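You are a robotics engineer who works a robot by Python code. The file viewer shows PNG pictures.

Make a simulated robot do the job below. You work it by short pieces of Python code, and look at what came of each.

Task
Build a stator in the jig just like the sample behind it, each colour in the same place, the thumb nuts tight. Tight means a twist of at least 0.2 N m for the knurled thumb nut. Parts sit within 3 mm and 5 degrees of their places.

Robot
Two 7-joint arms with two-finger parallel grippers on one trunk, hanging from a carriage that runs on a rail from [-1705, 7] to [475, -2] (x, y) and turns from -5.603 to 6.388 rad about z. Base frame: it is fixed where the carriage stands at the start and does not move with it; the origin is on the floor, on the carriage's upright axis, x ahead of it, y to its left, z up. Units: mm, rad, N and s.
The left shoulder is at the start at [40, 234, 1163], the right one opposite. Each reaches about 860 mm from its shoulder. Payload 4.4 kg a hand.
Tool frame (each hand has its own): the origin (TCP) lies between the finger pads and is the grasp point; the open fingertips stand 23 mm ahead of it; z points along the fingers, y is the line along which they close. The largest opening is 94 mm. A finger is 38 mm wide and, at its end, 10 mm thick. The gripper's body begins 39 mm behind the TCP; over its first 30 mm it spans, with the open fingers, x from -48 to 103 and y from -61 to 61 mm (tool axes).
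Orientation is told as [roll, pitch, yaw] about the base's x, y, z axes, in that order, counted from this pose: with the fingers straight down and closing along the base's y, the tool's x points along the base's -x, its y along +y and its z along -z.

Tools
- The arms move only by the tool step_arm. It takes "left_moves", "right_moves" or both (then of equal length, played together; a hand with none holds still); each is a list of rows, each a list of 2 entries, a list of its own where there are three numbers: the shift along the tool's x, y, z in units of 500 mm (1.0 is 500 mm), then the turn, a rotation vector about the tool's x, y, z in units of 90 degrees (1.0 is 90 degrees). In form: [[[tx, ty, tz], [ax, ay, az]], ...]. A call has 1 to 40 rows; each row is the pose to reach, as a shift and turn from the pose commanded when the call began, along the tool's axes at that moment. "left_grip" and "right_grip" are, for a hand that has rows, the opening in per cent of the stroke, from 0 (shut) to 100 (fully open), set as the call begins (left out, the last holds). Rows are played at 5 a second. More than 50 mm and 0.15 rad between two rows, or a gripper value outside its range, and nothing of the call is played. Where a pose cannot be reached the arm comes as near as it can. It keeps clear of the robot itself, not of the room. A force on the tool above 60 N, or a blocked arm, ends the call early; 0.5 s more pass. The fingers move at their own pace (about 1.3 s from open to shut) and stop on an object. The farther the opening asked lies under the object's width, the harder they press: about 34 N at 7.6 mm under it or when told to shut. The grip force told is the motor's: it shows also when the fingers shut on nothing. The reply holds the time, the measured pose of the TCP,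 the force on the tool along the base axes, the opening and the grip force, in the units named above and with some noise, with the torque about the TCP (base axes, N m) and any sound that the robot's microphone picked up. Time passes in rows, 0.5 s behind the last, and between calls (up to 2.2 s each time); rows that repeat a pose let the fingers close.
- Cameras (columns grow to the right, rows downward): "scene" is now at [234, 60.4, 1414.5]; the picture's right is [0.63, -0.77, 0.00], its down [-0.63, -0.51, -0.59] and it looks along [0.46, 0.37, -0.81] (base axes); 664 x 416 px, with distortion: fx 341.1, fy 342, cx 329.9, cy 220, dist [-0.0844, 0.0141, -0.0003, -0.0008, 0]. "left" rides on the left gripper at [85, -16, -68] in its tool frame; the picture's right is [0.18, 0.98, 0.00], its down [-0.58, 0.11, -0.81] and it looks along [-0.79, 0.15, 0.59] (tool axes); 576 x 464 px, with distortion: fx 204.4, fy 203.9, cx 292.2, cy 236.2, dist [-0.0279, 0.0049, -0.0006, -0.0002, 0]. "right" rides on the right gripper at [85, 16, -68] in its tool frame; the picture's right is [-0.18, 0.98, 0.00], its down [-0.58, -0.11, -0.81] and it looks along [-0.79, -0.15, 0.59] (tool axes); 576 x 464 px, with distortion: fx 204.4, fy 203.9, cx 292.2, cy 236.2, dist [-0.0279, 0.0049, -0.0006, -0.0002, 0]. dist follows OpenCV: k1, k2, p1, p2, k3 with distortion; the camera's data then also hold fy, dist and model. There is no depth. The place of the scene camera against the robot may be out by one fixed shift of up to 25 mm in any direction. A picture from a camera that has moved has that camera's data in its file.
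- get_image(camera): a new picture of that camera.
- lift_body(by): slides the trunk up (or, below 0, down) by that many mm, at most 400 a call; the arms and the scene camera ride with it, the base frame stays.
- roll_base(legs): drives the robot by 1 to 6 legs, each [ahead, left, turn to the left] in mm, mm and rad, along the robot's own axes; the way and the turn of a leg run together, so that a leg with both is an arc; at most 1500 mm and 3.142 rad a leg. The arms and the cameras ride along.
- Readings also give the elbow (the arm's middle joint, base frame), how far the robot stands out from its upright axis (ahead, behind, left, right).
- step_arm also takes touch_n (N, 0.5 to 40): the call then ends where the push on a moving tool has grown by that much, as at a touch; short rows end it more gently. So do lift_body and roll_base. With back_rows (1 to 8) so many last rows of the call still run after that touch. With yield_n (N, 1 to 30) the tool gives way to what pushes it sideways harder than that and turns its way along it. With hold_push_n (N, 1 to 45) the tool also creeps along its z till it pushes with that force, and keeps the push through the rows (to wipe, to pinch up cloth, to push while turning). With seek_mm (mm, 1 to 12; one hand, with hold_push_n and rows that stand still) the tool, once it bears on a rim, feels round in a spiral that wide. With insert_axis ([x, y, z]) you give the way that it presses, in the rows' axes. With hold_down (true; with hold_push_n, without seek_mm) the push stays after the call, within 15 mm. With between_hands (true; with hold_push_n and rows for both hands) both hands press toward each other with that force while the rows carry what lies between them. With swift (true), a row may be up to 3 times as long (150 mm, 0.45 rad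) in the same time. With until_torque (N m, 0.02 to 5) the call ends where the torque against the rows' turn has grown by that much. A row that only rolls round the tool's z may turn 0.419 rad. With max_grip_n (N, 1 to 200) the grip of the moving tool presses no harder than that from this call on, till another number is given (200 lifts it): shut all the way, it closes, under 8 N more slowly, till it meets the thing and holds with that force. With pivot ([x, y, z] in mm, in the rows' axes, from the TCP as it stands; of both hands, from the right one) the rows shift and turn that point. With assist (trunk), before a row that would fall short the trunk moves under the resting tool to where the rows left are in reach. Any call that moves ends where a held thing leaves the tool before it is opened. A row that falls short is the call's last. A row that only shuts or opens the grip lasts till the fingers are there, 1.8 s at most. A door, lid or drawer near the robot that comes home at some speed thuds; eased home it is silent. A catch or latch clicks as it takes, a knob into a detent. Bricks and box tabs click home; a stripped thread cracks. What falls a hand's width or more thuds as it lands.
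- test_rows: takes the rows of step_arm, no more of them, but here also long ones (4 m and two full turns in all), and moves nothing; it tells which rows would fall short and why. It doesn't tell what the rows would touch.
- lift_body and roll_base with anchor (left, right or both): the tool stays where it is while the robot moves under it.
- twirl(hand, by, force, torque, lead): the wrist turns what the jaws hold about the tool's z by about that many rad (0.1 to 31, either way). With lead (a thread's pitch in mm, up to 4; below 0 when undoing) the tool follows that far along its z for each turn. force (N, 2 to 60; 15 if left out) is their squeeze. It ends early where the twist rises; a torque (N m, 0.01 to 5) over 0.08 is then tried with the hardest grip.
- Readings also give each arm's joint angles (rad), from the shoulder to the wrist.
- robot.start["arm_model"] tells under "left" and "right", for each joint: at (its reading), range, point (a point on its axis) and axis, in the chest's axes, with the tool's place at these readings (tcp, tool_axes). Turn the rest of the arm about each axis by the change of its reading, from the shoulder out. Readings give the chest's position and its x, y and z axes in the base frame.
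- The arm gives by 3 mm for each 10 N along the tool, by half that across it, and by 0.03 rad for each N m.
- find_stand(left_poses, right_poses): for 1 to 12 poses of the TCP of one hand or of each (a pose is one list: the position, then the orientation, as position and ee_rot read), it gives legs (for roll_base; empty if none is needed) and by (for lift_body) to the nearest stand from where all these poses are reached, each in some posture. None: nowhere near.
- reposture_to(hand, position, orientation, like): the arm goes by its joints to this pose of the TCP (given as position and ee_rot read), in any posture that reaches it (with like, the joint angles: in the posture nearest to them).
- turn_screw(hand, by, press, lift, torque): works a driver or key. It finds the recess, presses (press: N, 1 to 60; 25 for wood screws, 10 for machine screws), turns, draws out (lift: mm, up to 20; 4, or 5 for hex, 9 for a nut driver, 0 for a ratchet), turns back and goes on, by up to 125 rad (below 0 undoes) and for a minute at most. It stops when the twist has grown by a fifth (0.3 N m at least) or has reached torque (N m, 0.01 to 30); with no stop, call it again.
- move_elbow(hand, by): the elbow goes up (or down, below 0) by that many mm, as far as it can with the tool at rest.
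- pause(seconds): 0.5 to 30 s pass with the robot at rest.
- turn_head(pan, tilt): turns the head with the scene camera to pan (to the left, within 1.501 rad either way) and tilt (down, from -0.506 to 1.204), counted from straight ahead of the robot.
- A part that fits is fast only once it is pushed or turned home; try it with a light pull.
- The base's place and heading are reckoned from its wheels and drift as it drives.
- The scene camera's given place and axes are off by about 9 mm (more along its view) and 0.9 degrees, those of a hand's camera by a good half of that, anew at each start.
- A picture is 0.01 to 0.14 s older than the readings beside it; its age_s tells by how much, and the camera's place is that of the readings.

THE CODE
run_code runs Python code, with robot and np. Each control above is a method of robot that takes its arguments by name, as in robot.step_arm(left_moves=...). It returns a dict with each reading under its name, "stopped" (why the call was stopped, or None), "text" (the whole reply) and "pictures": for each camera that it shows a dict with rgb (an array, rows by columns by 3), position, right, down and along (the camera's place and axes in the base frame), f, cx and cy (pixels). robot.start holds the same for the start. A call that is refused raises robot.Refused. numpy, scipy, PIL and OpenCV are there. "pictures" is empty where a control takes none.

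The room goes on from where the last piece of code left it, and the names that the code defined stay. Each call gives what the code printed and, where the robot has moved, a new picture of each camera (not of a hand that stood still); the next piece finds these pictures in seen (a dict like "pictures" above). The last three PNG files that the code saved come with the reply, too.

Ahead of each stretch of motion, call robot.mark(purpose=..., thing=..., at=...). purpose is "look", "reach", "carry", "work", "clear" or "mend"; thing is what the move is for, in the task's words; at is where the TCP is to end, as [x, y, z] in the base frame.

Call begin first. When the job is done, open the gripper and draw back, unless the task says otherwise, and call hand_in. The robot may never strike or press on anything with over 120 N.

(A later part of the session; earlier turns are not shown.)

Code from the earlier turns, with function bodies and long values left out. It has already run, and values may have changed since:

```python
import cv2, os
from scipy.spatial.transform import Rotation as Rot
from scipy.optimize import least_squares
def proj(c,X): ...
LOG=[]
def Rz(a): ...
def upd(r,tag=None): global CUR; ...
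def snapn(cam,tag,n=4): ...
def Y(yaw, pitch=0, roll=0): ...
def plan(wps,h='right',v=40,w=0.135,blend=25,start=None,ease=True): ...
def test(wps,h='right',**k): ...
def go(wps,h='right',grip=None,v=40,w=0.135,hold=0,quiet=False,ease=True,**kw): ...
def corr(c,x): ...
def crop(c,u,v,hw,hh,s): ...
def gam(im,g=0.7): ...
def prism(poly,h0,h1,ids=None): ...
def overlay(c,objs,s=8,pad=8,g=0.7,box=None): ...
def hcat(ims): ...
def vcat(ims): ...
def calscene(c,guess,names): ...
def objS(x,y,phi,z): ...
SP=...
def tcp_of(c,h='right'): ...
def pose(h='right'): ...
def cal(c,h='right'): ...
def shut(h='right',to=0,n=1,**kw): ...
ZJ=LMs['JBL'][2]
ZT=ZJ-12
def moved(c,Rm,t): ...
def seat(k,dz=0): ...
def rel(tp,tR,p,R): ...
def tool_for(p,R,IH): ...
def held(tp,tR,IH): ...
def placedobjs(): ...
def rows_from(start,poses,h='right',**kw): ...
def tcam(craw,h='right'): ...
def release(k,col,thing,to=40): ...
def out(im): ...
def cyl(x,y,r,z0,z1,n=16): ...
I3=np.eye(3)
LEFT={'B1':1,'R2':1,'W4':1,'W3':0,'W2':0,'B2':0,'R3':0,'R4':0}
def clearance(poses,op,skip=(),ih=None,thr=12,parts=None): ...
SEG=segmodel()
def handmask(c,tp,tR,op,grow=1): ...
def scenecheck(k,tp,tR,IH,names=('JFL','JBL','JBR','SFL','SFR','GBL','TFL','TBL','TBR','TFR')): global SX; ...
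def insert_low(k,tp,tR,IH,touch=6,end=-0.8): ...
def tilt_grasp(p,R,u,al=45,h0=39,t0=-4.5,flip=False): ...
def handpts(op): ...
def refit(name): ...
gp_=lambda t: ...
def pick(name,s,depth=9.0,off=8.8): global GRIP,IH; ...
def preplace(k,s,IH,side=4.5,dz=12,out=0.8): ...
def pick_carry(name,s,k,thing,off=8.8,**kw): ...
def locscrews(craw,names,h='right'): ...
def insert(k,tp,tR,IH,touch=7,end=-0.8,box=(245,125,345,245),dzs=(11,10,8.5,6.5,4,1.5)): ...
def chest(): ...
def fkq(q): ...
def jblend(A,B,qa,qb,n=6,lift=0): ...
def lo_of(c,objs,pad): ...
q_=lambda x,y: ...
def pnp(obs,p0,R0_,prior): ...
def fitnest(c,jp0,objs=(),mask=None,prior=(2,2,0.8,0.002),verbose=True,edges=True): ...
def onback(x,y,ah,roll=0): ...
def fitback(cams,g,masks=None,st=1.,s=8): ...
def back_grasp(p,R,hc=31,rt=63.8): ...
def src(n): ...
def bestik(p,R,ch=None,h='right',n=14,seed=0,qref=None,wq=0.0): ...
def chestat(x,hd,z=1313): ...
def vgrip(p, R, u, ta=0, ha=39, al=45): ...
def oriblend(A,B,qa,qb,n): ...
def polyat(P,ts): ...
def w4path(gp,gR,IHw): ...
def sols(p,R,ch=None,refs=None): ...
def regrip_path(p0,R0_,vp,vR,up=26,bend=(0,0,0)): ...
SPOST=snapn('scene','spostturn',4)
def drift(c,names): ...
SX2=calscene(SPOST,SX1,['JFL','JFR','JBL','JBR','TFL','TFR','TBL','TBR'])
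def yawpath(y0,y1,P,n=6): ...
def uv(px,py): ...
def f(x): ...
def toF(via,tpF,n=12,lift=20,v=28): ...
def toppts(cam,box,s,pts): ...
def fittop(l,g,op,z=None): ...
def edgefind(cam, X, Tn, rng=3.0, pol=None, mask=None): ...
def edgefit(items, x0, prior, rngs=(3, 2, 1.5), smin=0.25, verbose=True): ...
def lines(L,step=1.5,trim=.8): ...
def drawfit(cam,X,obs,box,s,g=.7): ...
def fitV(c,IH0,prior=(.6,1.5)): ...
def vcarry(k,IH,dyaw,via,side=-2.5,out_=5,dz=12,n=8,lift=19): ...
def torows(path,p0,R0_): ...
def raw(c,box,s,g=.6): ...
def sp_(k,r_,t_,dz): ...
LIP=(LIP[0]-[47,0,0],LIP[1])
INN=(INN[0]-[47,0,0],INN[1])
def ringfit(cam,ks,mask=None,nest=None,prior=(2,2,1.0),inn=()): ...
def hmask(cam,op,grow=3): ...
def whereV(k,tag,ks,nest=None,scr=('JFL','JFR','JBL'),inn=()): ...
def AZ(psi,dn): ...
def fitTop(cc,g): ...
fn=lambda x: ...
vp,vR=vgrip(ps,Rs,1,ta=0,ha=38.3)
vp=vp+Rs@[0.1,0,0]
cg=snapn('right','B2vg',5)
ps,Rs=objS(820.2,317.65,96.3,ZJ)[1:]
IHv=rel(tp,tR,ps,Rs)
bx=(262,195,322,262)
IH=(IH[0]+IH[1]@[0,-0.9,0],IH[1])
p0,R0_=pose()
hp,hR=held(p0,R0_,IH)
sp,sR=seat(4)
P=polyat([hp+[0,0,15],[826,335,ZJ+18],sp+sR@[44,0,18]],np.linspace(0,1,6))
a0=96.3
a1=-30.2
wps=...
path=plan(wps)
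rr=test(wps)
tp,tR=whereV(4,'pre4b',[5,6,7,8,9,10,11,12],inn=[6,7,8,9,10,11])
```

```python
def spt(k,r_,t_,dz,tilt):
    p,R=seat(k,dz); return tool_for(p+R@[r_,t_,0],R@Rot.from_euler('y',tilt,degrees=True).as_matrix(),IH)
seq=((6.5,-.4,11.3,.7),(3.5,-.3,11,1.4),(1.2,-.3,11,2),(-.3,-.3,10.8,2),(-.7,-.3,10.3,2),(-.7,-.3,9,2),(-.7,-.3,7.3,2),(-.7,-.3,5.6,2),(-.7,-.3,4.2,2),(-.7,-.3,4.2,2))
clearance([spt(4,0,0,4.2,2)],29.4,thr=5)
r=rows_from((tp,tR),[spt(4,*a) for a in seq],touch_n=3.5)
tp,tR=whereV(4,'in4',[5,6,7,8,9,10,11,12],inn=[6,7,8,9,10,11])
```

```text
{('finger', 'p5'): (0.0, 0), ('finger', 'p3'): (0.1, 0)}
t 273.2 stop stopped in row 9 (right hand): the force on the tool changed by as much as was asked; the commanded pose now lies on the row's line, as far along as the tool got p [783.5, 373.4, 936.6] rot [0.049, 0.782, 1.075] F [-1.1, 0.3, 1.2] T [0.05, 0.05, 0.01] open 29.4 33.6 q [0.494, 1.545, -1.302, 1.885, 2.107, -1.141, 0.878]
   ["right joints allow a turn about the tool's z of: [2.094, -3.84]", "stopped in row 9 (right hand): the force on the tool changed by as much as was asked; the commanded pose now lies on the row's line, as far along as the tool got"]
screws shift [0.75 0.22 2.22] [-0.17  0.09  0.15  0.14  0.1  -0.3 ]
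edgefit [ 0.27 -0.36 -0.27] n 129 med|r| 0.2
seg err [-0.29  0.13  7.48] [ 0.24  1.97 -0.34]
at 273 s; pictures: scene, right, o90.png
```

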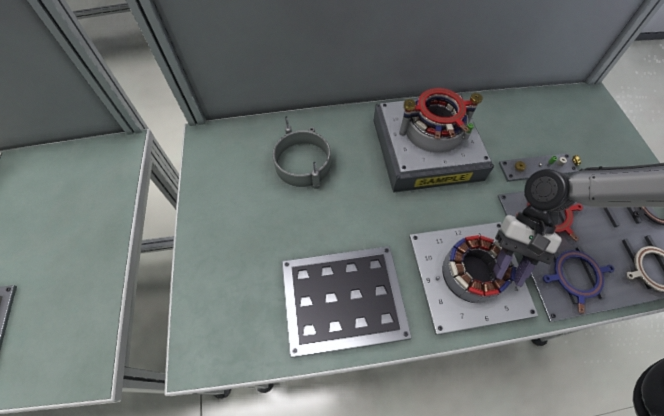

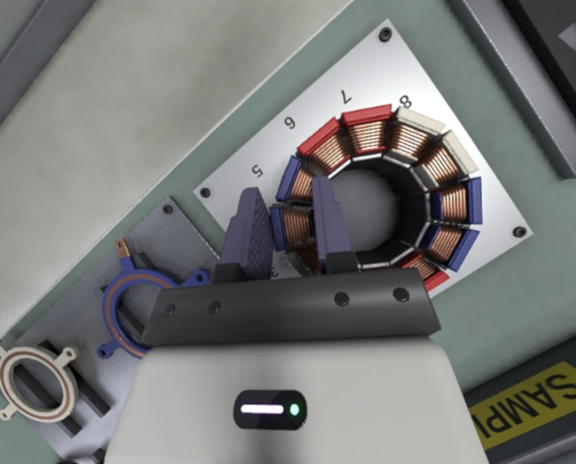

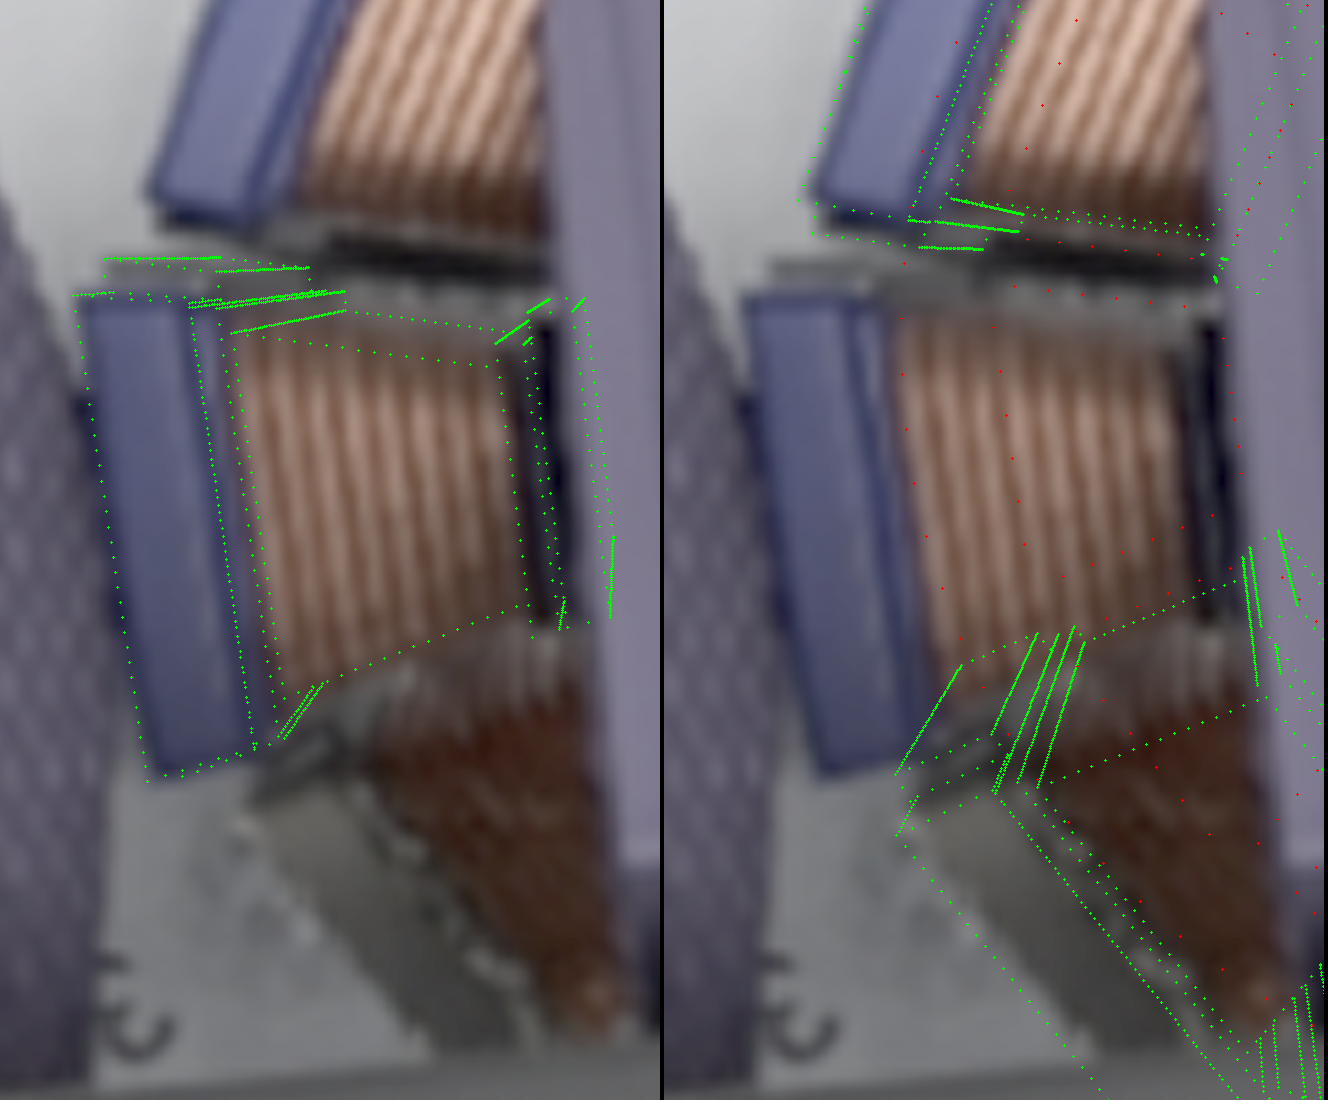

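```python
for dz in (5.5,4.8): clearance([spt(4,0,0,dz,-0.5)],29.4,thr=5)
seq=((-.4,-.1,8.6,1.2),(-.6,-.45,9,0),(-.7,-.5,8.8,-.5),(-.7,-.5,7.5,-.5),(-.7,-.5,6.2,-.5),(-.7,-.5,5,-.5),(-.7,-.5,4.8,-.5))
r=rows_from((tp,tR),[spt(4,*a) for a in seq],touch_n=5.5)
tp,tR=whereV(4,'in4b',[5,6,7,8,9,10,11,12],inn=[6,7,8,9,10,11])
```

```text
{('finger', 'p5'): (0.7, 0), ('finger', 'p3'): (0.5, 0)}
{('finger', 'p5'): (0.5, 0), ('finger', 'p3'): (0.3, 0)}
t 274.8 stop None p [779.6, 374.4, 935.1] rot [-0.014, 0.786, 1.037] F [0.7, 0.3, -1.7] T [-0.01, 0.0, 0.03] open 29.4 33.8 q [0.503, 1.52, -1.293, 1.876, 2.075, -1.182, 0.935]
   ["right joints allow a turn about the tool's z of: [1.92, -3.84]"]
screws shift [-0.13 -1.09  0.24] [-0.04  0.14 -0.03 -0.07  0.11 -0.03]
edgefit [ 0.06 -0.24 -0.63] n 124 med|r| 0.2
seg err [-0.76 -0.26  5.33] [-0.11 -0.54  0.14]
at 275 s; pictures: scene, right, o91.png
```

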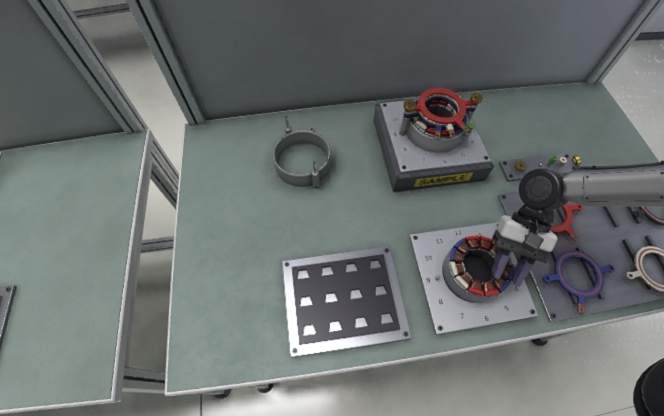

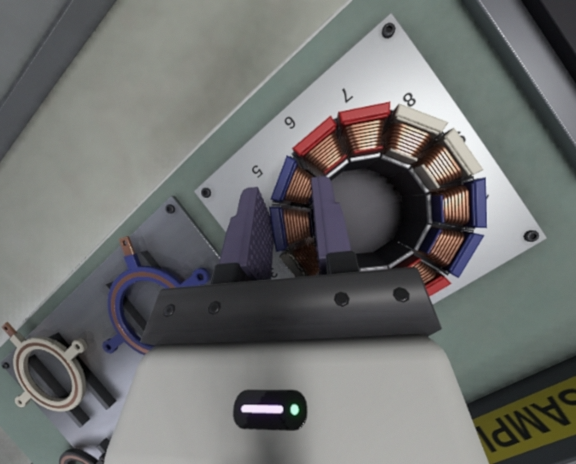

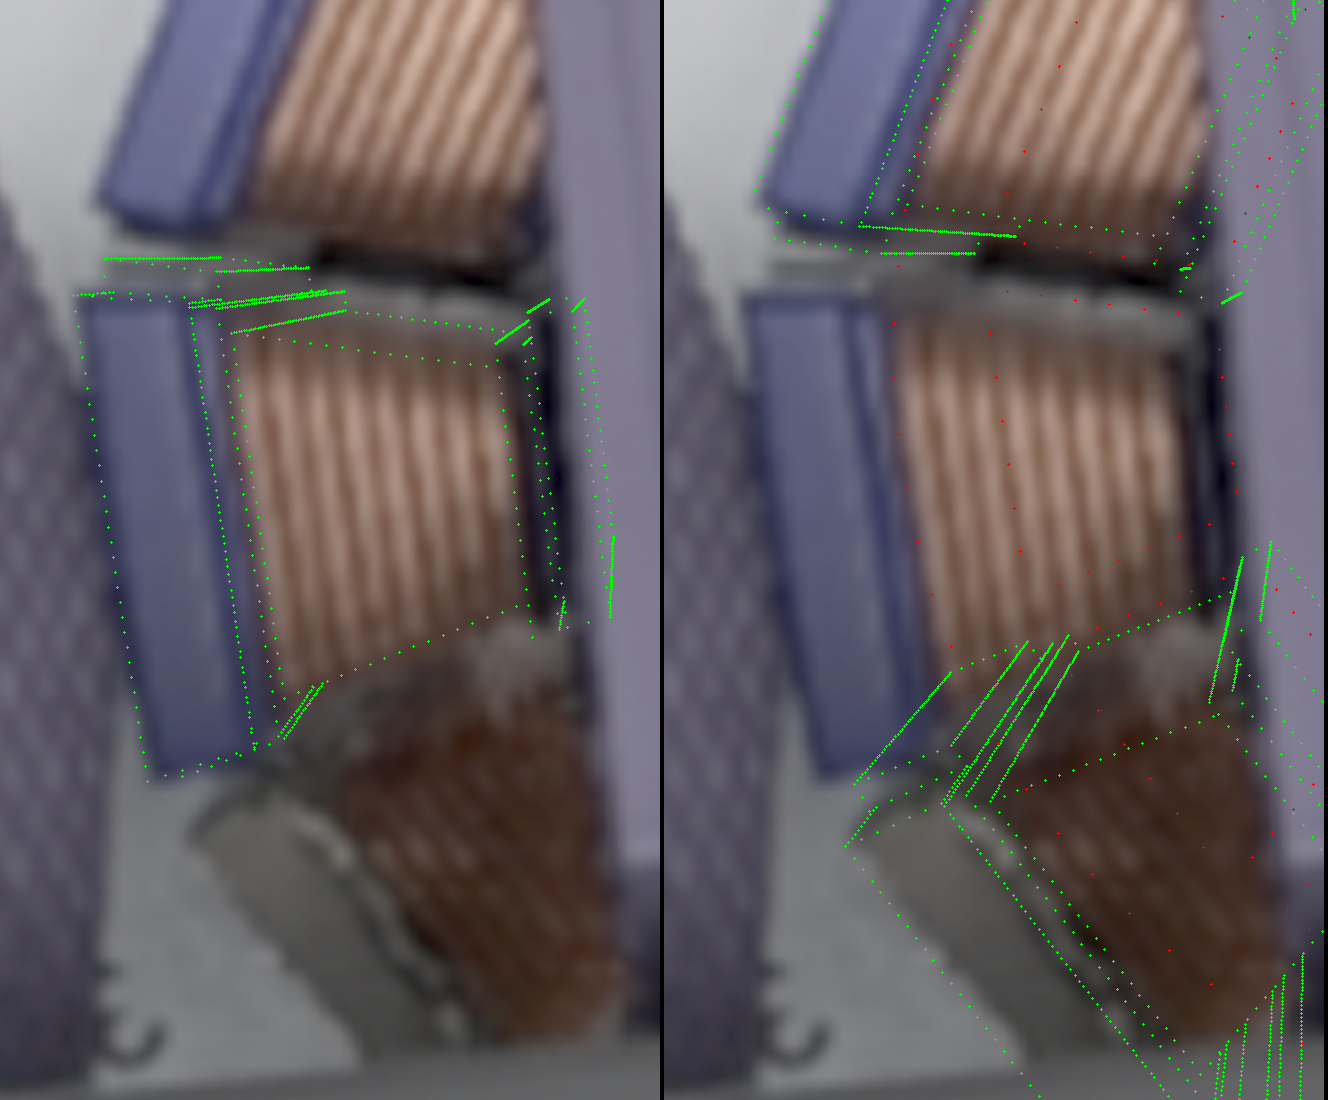

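```python
release(4,'B','blue segment',to=35.5)
c=snapn('right','rel4',5); l=locscrews(c,['JFL','JFR','JBL']); cc=cal(l); x,obs,X=ringfit(cc,[5,6,7,8,9,10,11,12],hmask(cc,35.5),inn=[6,7,8,9,10,11]); cc=cal(moved(l,I3,-x))
out(overlay(cc,placedobjs(),11,box=(255,180,330,280),g=.6))
for dz in (0,2,5.3): print(dz, proj(cc,np.array([seat(4,dz)[0]+seat(4)[1]@[15.3,s*13.9,57.3] for s in(1,-1)])))
```

```text
t 275.6 stop None p [779.5, 374.4, 935.1] rot [-0.014, 0.786, 1.037] F [0.1, 0.1, 0.3] T [0.02, -0.01, 0.01] open 35.3 0.0 q [0.501, 1.52, -1.293, 1.876, 2.077, -1.182, 0.935]
   ["right joints allow a turn about the tool's z of: [1.92, -3.84]"]
screws shift [-0.17 -1.06  0.26] [-0.04  0.14 -0.03 -0.07  0.1  -0.01]
edgefit [ 0.06 -0.25 -0.64] n 121 med|r| 0.19
0 [[275.13 249.57]
 [268.76 207.23]]
2 [[274.46 250.26]
 [267.97 207.29]]
5.3 [[273.3  251.44]
 [266.61 207.39]]
at 276 s; pictures: scene, right, o92.png
```

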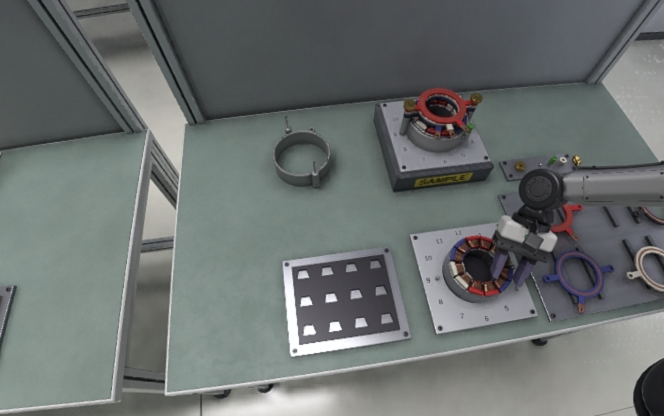

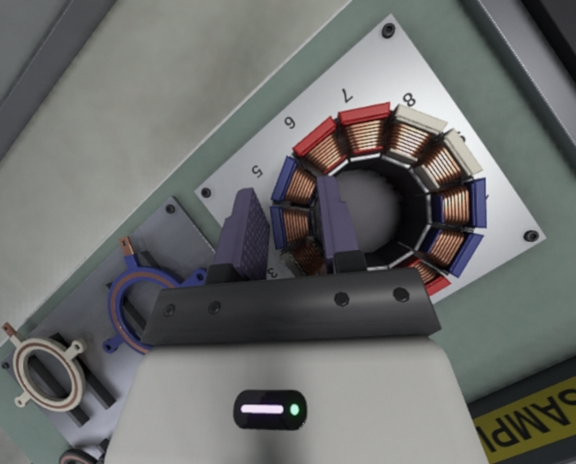

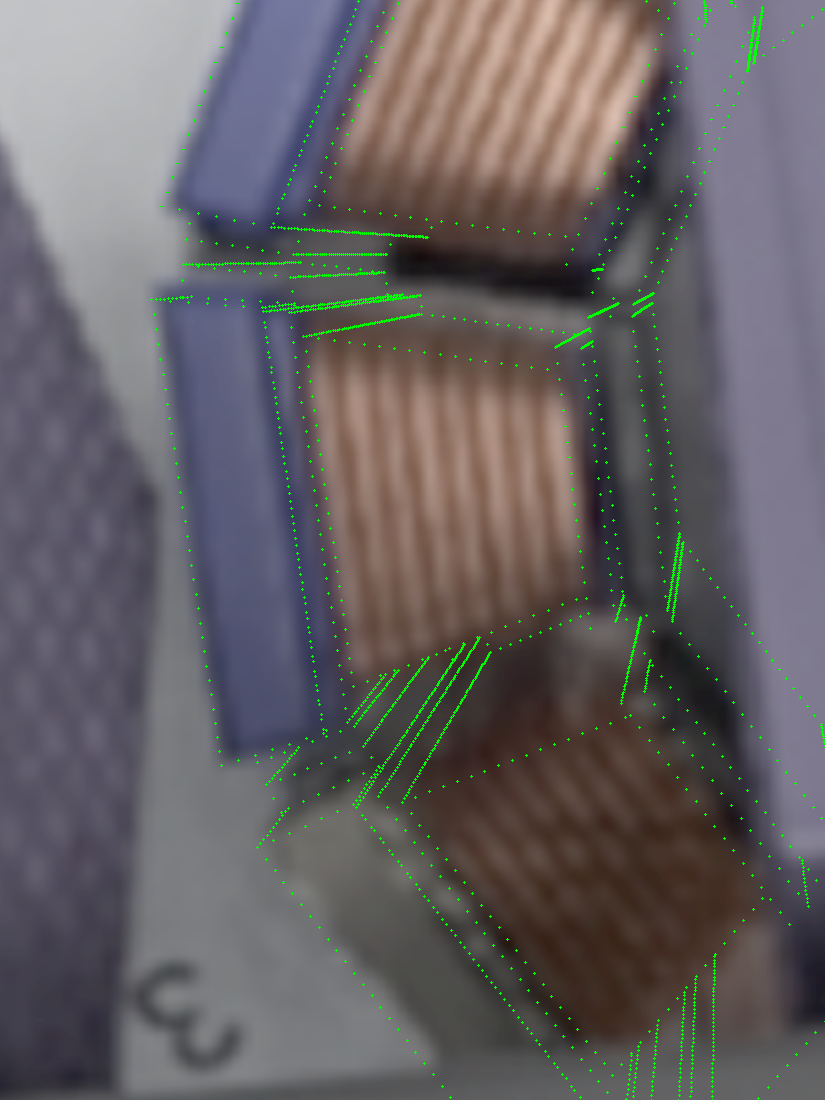

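```python
HC=np.array([402,762,875.])
ims=[]
for e in LOG:
    if e['cam']!='right': continue
    cc=cal(e['pic']); d=HC-cc['position']; zc=d@cc['along']
    if zc<20: continue
    u=proj(cc,HC)
    if 20<u[0]<556 and 10<u[1]<454 and np.linalg.norm(d)<330: print(e['tag'],u,round(np.linalg.norm(d)))
s5=snapn('scene','s12',8)
out(hcat([gam(crop(s5,303,152,42,42,10),.7),gam(crop(SPOST,303,152,42,42,10),.7)]))
```

```text
W3pre [146.16 241.98] 305
W3grip [136.71 260.95] 294
W3pre2 [475.   242.92] 246
W3grip2 [508.38 250.39] 222
W3up [427.42 236.98] 273
at 276 s; pictures: o93.png
```

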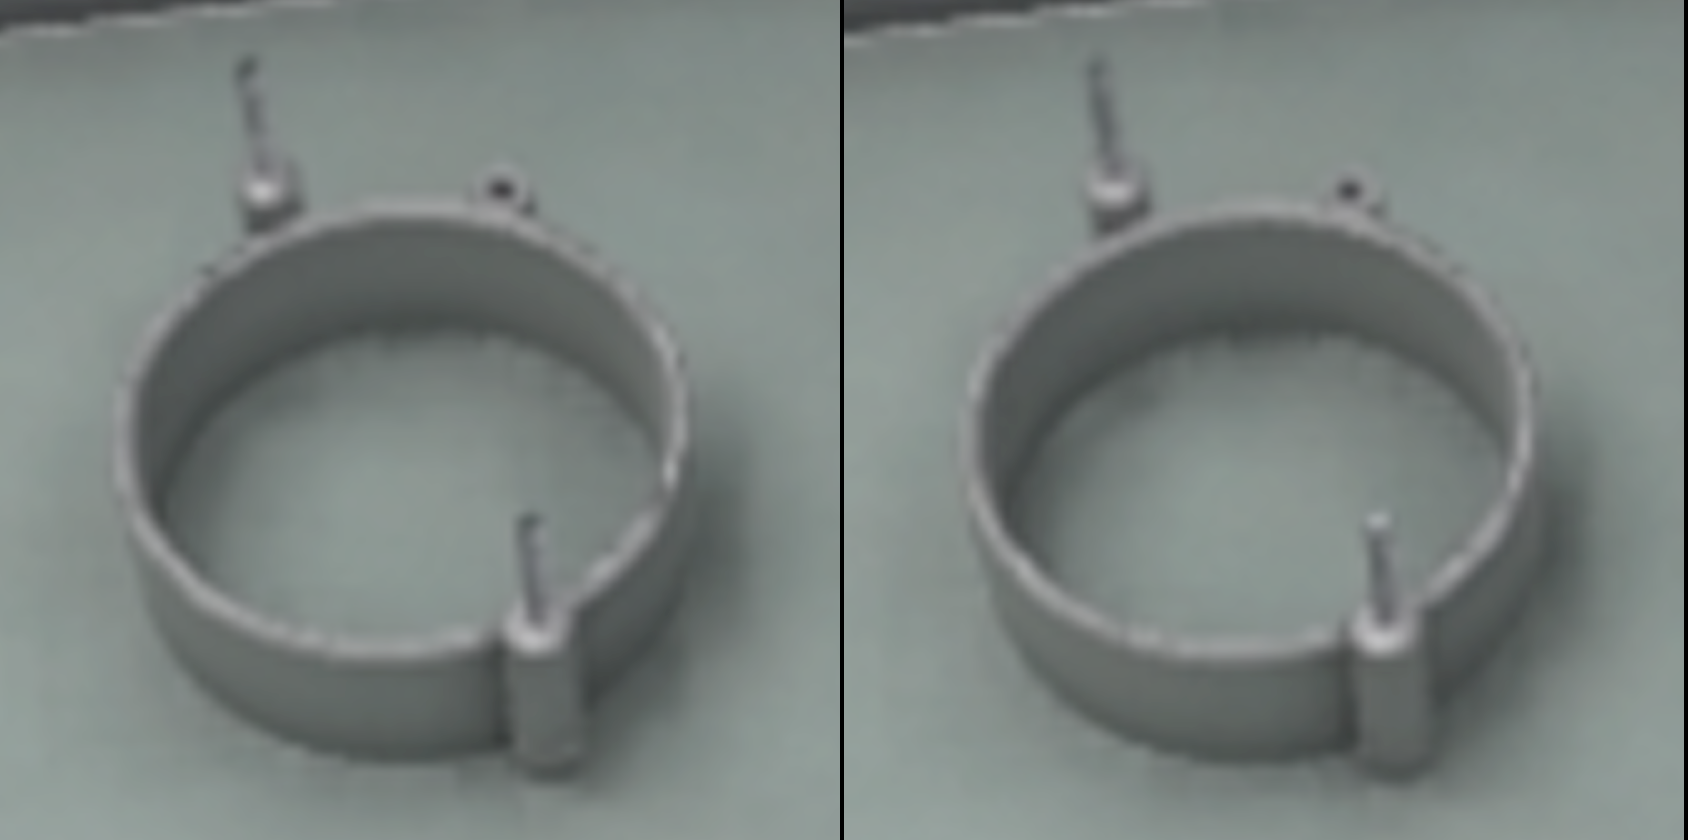

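```python
def last(tag): return [e for e in LOG if e['tag']==tag][-1]['pic']
def vview(cam,target,f=900,w=700,h=600,up=(0,0,1)):
    # a virtual undistorted pinhole view toward a target
    o=np.array(cam['position']); z=np.array(target,float)-o; z/=np.linalg.norm(z); x=np.cross(z,up); x/=np.linalg.norm(x); y=np.cross(z,x)
    uu,vv=np.meshgrid(np.arange(w)-w/2,np.arange(h)-h/2); D=z+uu[...,None]/f*x+vv[...,None]/f*y
    U=proj(cam,(o+D*100).reshape(-1,3)).reshape(h,w,2).astype(np.float32)
    im=cv2.remap(cam['rgb'],U[...,0],U[...,1],cv2.INTER_CUBIC)
    return im,dict(o=o,x=x,y=y,z=z,f=f,w=w,h=h,cam=cam)
def vray(V,u,v): d=V['z']+(u-V['w']/2)/V['f']*V['x']+(v-V['h']/2)/V['f']*V['y']; return V['o'],d/np.linalg.norm(d)
def vproj(V,X): d=np.array(X)-V['o']; z=d@V['z']; return np.stack([d@V['x']/z*V['f']+V['w']/2,d@V['y']/z*V['f']+V['h']/2],-1)
VV={}; ims=[]
for t in ('W3pre','W3pre2','W3grip2','W3up'):
    cam=cal(last(t)); dist=np.linalg.norm(cam['position']-HC); im,VV[t]=vview(cam,HC+[0,0,15],f=dist*3.6,w=760,h=620); ims.append(gam(im,.7))
out(vcat([hcat(ims[:2]),hcat(ims[2:])]))
```

```text
at 276 s; pictures: o94.png
```

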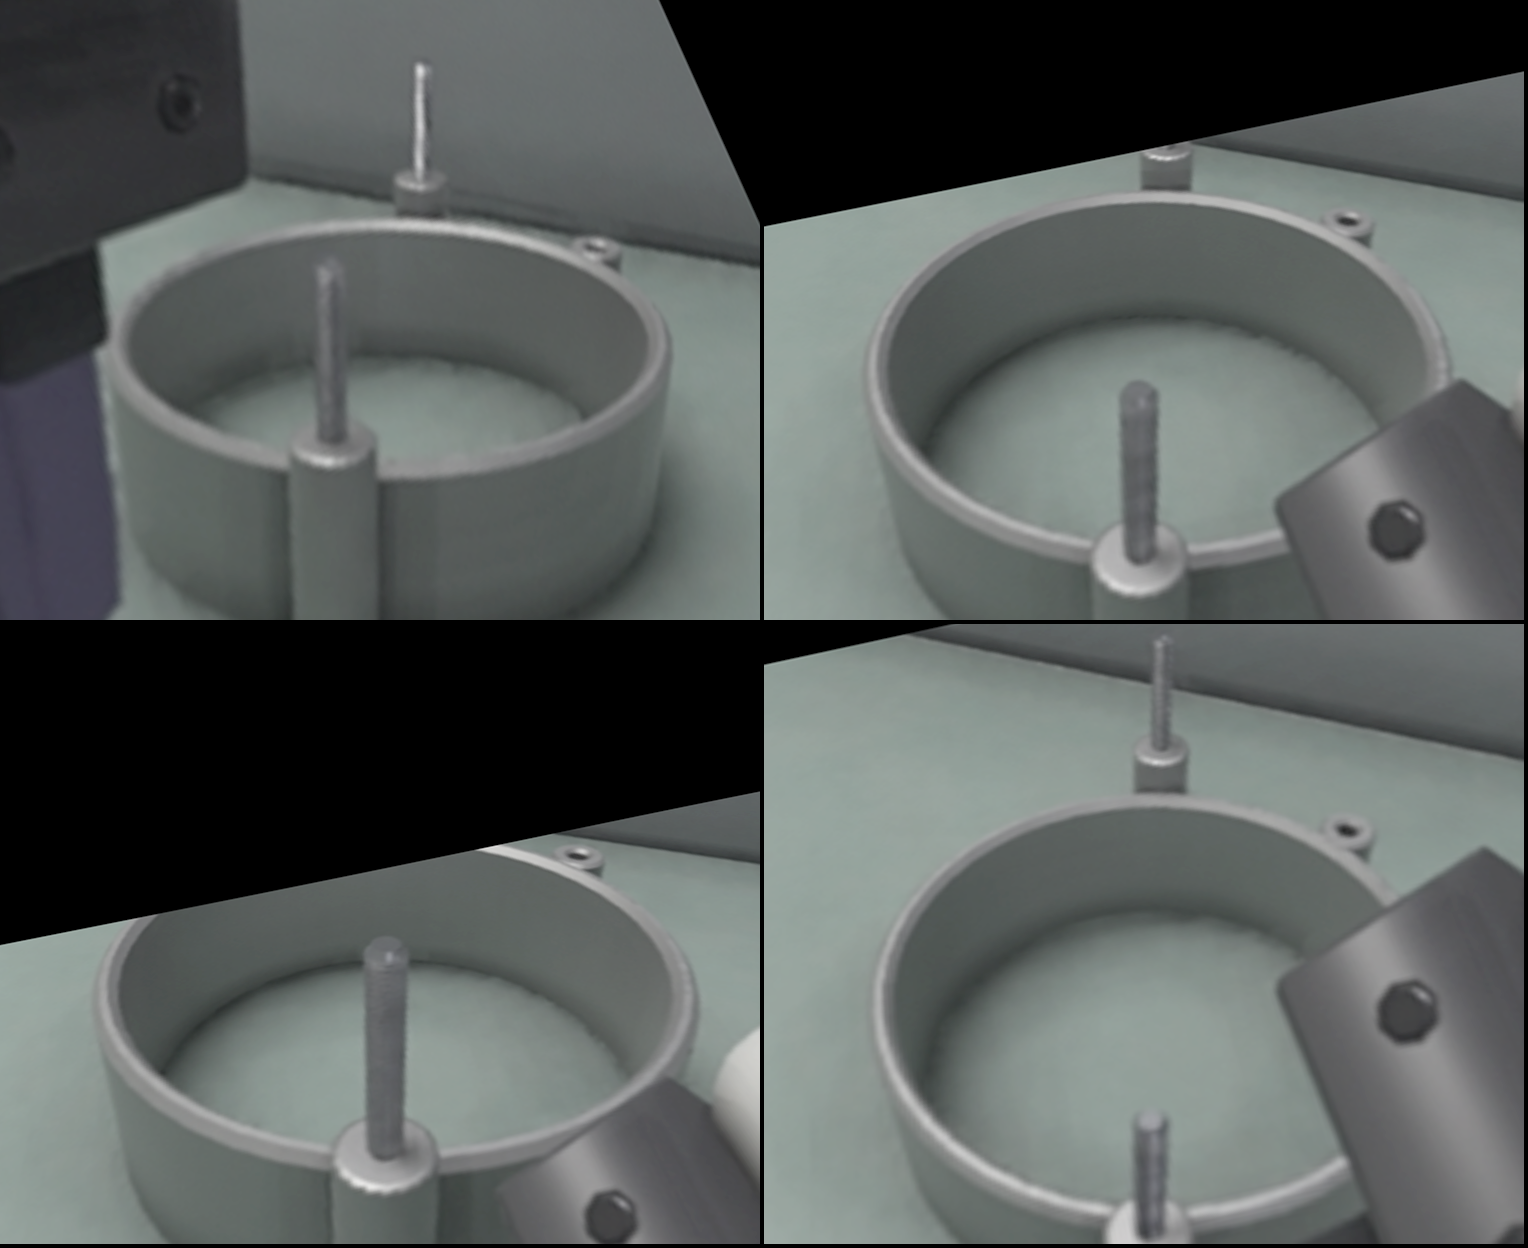

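```python
KPH={'W3pre':dict(ft=(423,64),fb=(421,179),nt=(330,264),nb=(333,438),s=(596,247)),
'W3pre2':dict(nt=(375,392),nb=(376,556),fb=(402,148),s=(583,220)),
'W3grip2':dict(nt=(387,324),nb=(386,526),s=(577,232)),
'W3up':dict(ft=(399,16),fb=(397,122),s=(583,205),nt=(387,495),nb=(386,606))}
SC5=corr(s5,SX2)
def cuv(u,v,hw,hh,s,px,py): return np.array([u-hw+(px+.5)/s-.5,v-hh+(py+.5)/s-.5])
OBS=[]
for t,d in KPH.items():
    for k,uv_ in d.items(): o,dd=vray(VV[t],*uv_); OBS.append((VV[t]['cam'],k,proj(VV[t]['cam'],o+dd*100)))
for k,p in dict(ft=(246,66),fb=(266,182),s=(501,188),nt=(530,520),nb=(538,628)).items(): OBS.append((SC5,k,cuv(303,152,42,42,10,*p)))
def hk(x):
    cx,cy,th,rs,hb,ht,sr,sa,sh=x; e=lambda a:np.array([np.cos(np.radians(th+a)),np.sin(np.radians(th+a)),0]); c=np.array([cx,cy,ZT]); Z=np.array([0,0,1.])
    return dict(ft=c+rs*e(0)+ht*Z,fb=c+rs*e(0)+hb*Z,nt=c-rs*e(0)+ht*Z,nb=c-rs*e(0)+hb*Z,s=c+sr*e(sa)+sh*Z)
s=least_squares(lambda x:np.concatenate([proj(cam,hk(x)[k])-u for cam,k,u in OBS]),[402,762,115,76.5,55,90,76,-45,46],loss='soft_l1'); print(s.x,np.abs(s.fun).mean()); HK=s.x
def circ(c,r,a0=0,a1=360,da=4):
    a=np.radians(np.arange(a0,a1,da)); return np.array(c)+np.c_[r*np.cos(a),r*np.sin(a),a*0],np.c_[-np.sin(a),np.cos(a),a*0]
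def cat(*L): return np.vstack([a for a,b in L]),np.vstack([b for a,b in L])
items=[]
for t in ('W3pre','W3pre2','W3up'):
    cam=VV[t]['cam']; az=np.degrees(np.arctan2(*(HC-cam['position'])[[1,0]]))
    fn=lambda x,az=az:cat(circ([x[0],x[1],ZT+x[4]],x[2],az-30,az+100),circ([x[0],x[1],ZT+x[4]],x[3],az-30,az+160),circ([x[0],x[1],ZT],x[3],az-25,az+50))
    items.append((cam,fn,hmask(cam,37)))
az=100; items.append((SC5,lambda x:cat(circ([x[0],x[1],ZT+x[4]],x[2],az-100,az+100),circ([x[0],x[1],ZT+x[4]],x[3]),circ([x[0],x[1],ZT],x[3],az-50,az+50),circ([x[0],x[1],ZT],x[2],az+130,az+180)),None))
x,obs=edgefit(items,[HK[0],HK[1],70,66,46],[3,3,3,3,5],rngs=(2,1.5,1.2))
ims=[]
for (cam,fn,m),t in zip(items,('W3pre','W3pre2','W3up')):
    im=gam(vview(cam,HC+[0,0,15],f=VV[t]['f'],w=760,h=620)[0],.7).copy()
    for u in vproj(VV[t],np.vstack([fn(x)[0],list(hk(HK).values())])): cv2.circle(im,tuple(np.round(u).astype(int)),2,(0,255,0),-1)
    ims.append(im)
ims.append(drawfit(SC5,np.vstack([items[3][1](x)[0],list(hk(HK).values())]),None,(261,112,345,194),7))
out(vcat([hcat(ims[:2]),hcat(ims[2:])])); HX=x
```

```text
[410.87 748.34 109.16  77.8   57.24  93.66  78.07 -44.55  45.68] 0.5128654477935235
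edgefit [411.29 748.23  68.94  65.88  45.33] n 353 med|r| 0.31
at 276 s; pictures: o95.png
```

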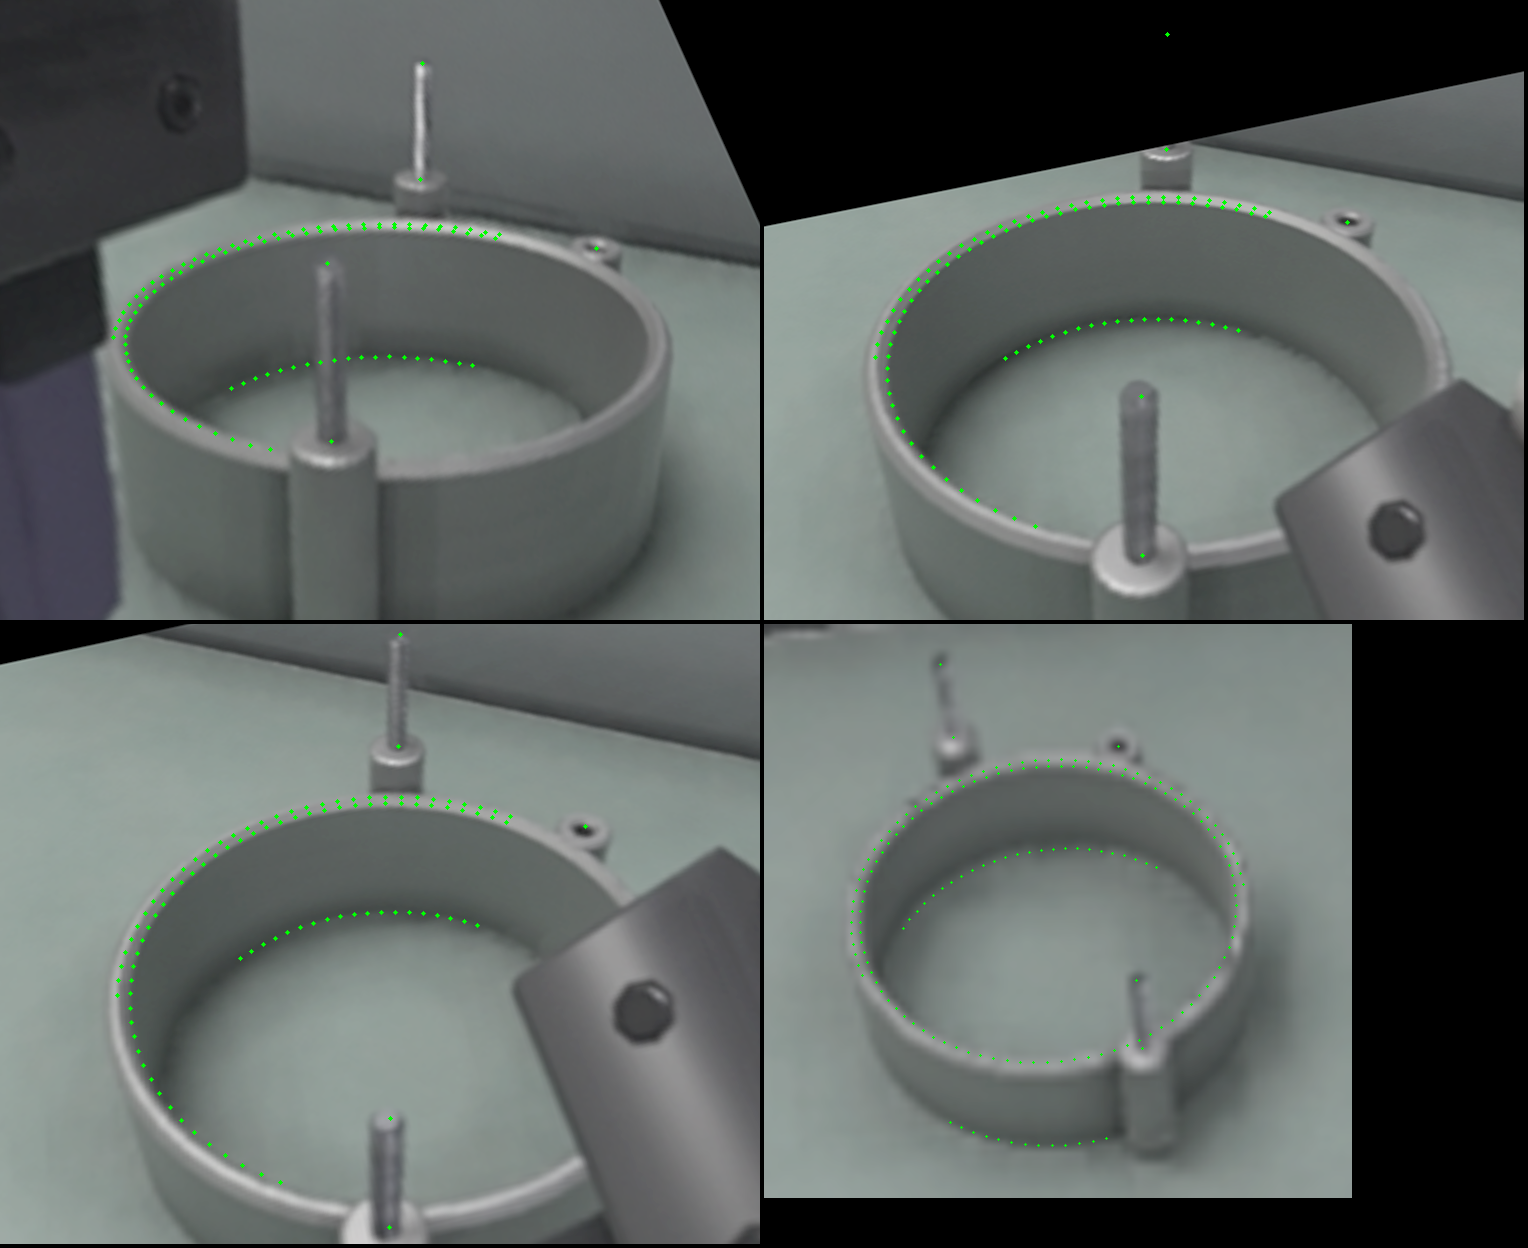

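```python
HP=dict(Ri=65.7,Ro=70,H=46,rs=77.8,hb=57.2,ht=93.7,rb=8)
H0=(np.array([411.1,748.3,ZT]),Rz(np.radians(109.2)))
def housparts():
    P=[]
    for i in range(24):
        a,b=np.radians([15*i,15*i+15]); P.append(prism([(65.9*np.cos(a),65.9*np.sin(a)),(70.3*np.cos(a),70.3*np.sin(a)),(70.3*np.cos(b),70.3*np.sin(b)),(65.9*np.cos(b),65.9*np.sin(b))],0,46))
    for s in(1,-1): P+=[cyl(s*77.8,0,8,0,57.2),cyl(s*77.8,0,3,57.2,93.7,8)]
    P.append(cyl(55.2,-55.2,7,0,46)); return P
HPARTS=housparts()
def placeparts(P,p,R):
    o=[]
    for q in P:
        d=dict(q); d['V']=q['V']@R.T+p; d['N']=q['N']@R.T; d['D']=q['D']+d['N']@p; o.append(d)
    return o
HOUS={'housing':placeparts(HPARTS,*H0)}
stud=H0[0]+H0[1]@[-77.8,0,0]; hg=stud+[0,0,57.2+2.5+23]; hR_=Y(199.2); print(hg)
p0,R0_=pose(); A=(p0+[0,0,32],R0_); B=(hg+[0,0,62],hR_)
ob=oriblend(A,B,CUR['right_joint angles'],[1.17,0.49,-1.55,0.95,1.37,-1.24,-1.0],6)
P=polyat([A[0],[760,400,1005],[560,570,1010],B[0]],np.linspace(0,1,7))
wps=[(*A,14)]+[(P[i],ob[i][1]) for i in range(1,6)]+[B,(hg+[0,0,42],hR_,18)]
clearance(plan(wps,w=.145),35.5,thr=15); rr=test(wps,w=.145)
if 'every' in rr['text']:
    robot.mark(purpose='reach',thing='housing',at=list(hg))
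    r=go(wps,w=.145); ch=snapn('right','Hpre',5); s6=snapn('scene','s13',6)
    out(cv2.resize(gam(ch['rgb']),None,fx=2,fy=2,interpolation=cv2.INTER_CUBIC))
```

```text
[436.69 674.83 932.41]
{('finger', 'p6'): (8.0, 0), ('finger', 'p5'): (4.1, 0), ('finger', 'p2'): (9.7, 0), ('finger', 'p3'): (4.4, 0), ('finger', 'p4'): (2.7, 0), ('finger', 'housing'): (14.4, 21)}
23 rows: every row is in reach
t 280.5 stop None p [436.6, 674.9, 974.1] rot [0.003, 0.002, -2.805] F [-1.6, 0.1, 1.0] T [0.0, -0.01, 0.01] open 35.3 0.2 q [1.136, 0.511, -1.279, 1.147, 1.199, -1.482, -0.904]
   ["right joints allow a turn about the tool's z of: [4.887, -2.094]"]
at 280 s; pictures: scene, right, o96.png
```

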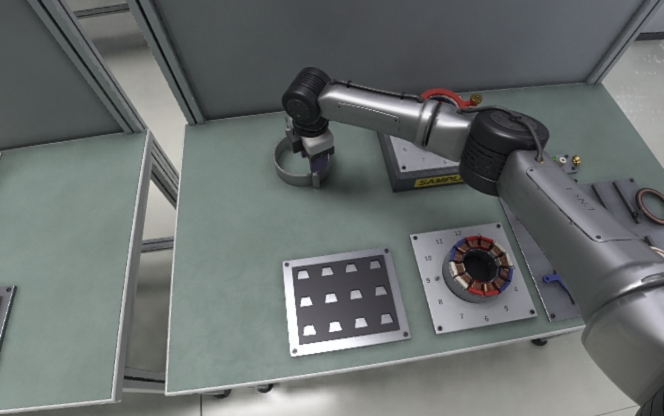

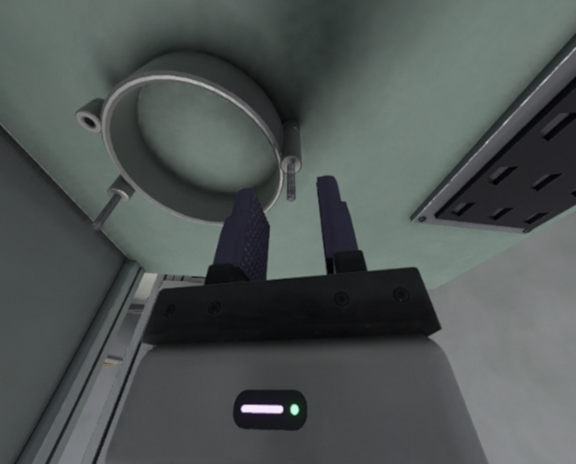

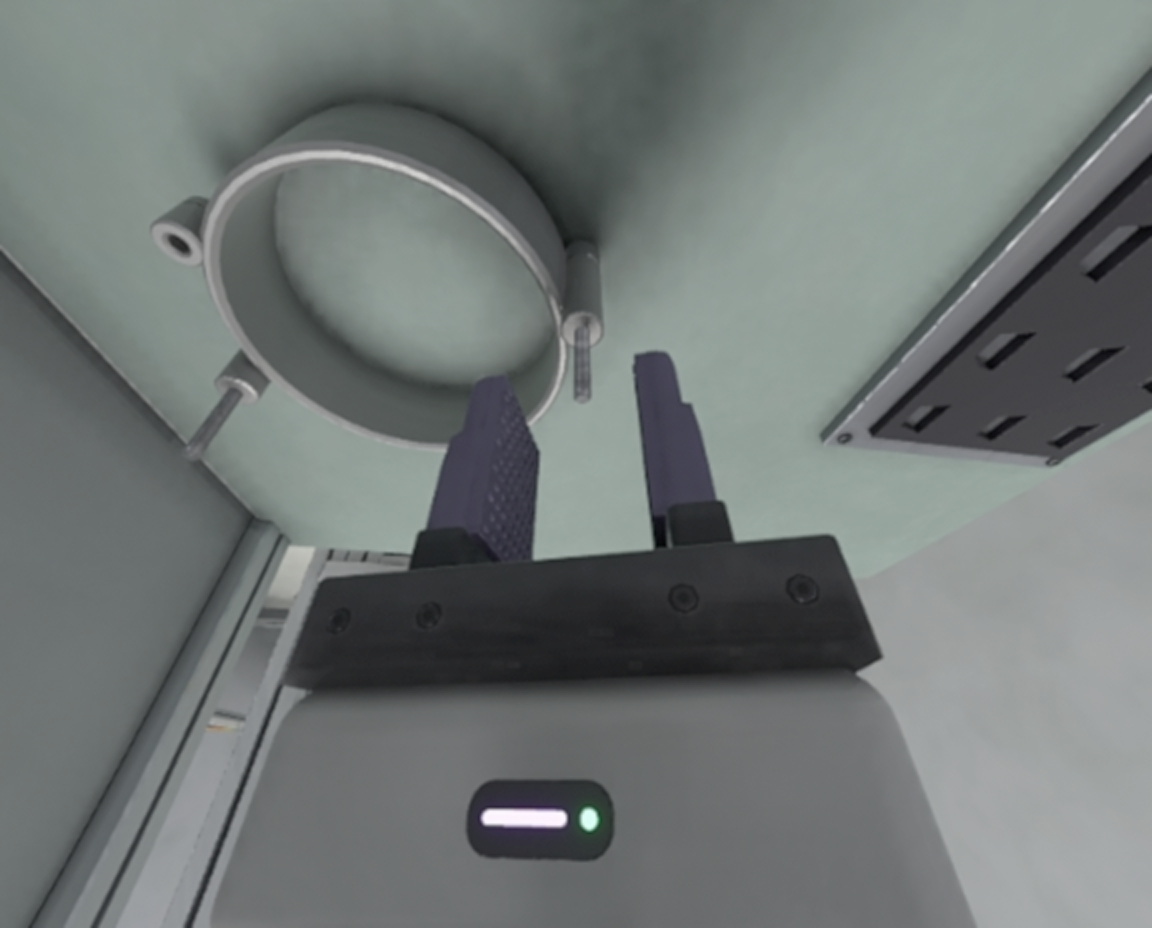

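```python
SX2=calscene(s6,SX2,['JFL','JFR','JBL','JBR','TFL','TFR','TBL','TBR']); c6=corr(s6,SX2)
X=np.vstack([np.vstack([LIP[0],INN[0]])@seat(k)[1].T+seat(k)[0] for k in range(1,13)])
a=drawfit(c6,X,None,(436,228,524,308),10)
cam=cal(ch); dist=np.linalg.norm(cam['position']-HC); im,VH=vview(cam,H0[0]+[0,0,35],f=dist*4.2,w=880,h=800); im=gam(im,.7).copy()
fnH=lambda x:cat(circ([x[0],x[1],ZT+x[4]],x[2]),circ([x[0],x[1],ZT+x[4]],x[3]),circ([x[0],x[1],ZT],x[3],130,270),circ([x[0],x[1],ZT],x[2],-60,30))
for u in vproj(VH,np.vstack([fnH([411.1,748.3,70,65.7,46])[0],list(hk(HK).values())])): cv2.circle(im,tuple(np.round(u).astype(int)),1,(0,255,0),-1)
out(hcat([a,im]))
```

```text
[ -3.26  16.8  -10.13] [ 0.87 -0.75  0.36] [ 0.06 -0.16 -0.08  0.11 -0.06  0.14  0.13 -0.03  0.08  0.04 -0.   -0.   -0.08  0.01 -0.04 -0.11]
at 280 s; pictures: o97.png
```

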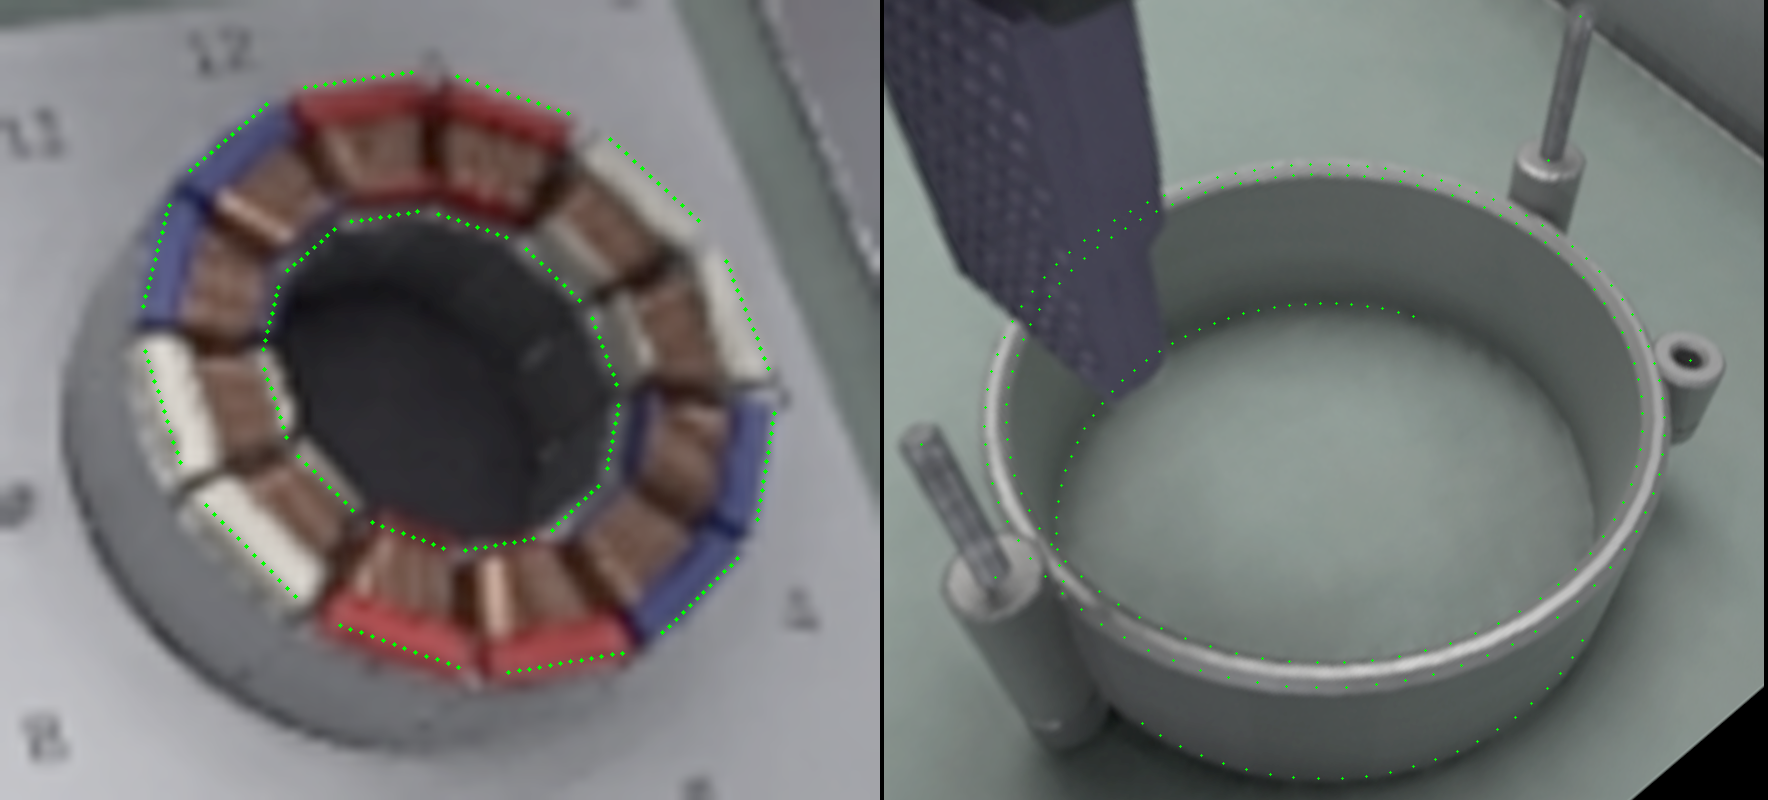

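```python
hg=stud+[0,0,57.2+4+23]
r=go([(hg,hR_,14)],grip=20); r=shut()
cg=snapn('right','Hgrip',6); sg=snapn('scene','sHgrip',4)
tp,tR=tcp_of(cg); IHH=rel(tp,tR,*H0); print(IHH)
def hedges(p,R,near=(-60,30),far=(130,270),az0=109.2):
    L=cat(circ([0,0,46],70),circ([0,0,46],65.7),circ([0,0,0],65.7,far[0]-az0,far[1]-az0),circ([0,0,0],70,near[0]-az0,near[1]-az0))
    K=np.array([[77.8,0,93.7],[77.8,0,57.2],[-77.8,0,57.2],[55.6,-54.8,45.7]])
    return np.vstack([L[0],K])@R.T+p
tc=tcam(cg); out(drawfit(tc,hedges(*IHH),None,(30,40,340,300),5))
```

```text
t 281.7 stop None p [435.4, 675.1, 933.1] rot [0.0, -0.007, -2.806] F [-0.1, -0.4, -0.4] T [0.01, 0.01, 0.0] open 20.2 0.1 q [1.084, 0.48, -1.283, 1.073, 1.175, -1.407, -0.941]
   ["right joints allow a turn about the tool's z of: [4.887, -2.094]"]
t 282.7 stop None p [435.3, 675.0, 933.0] rot [0.0, -0.007, -2.806] F [0.3, 1.1, 0.5] T [-0.02, 0.05, 0.0] open 5.4 33.9 q [1.084, 0.48, -1.283, 1.073, 1.175, -1.407, -0.941]
   ["right joints allow a turn about the tool's z of: [4.887, -2.094]"]
(array([  1.01, -77.83,  82.35]), array([[ 0., -1., -0.],
       [-1., -0.,  0.],
       [-0.,  0., -1.]]))
at 283 s; pictures: scene, right, o98.png
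```

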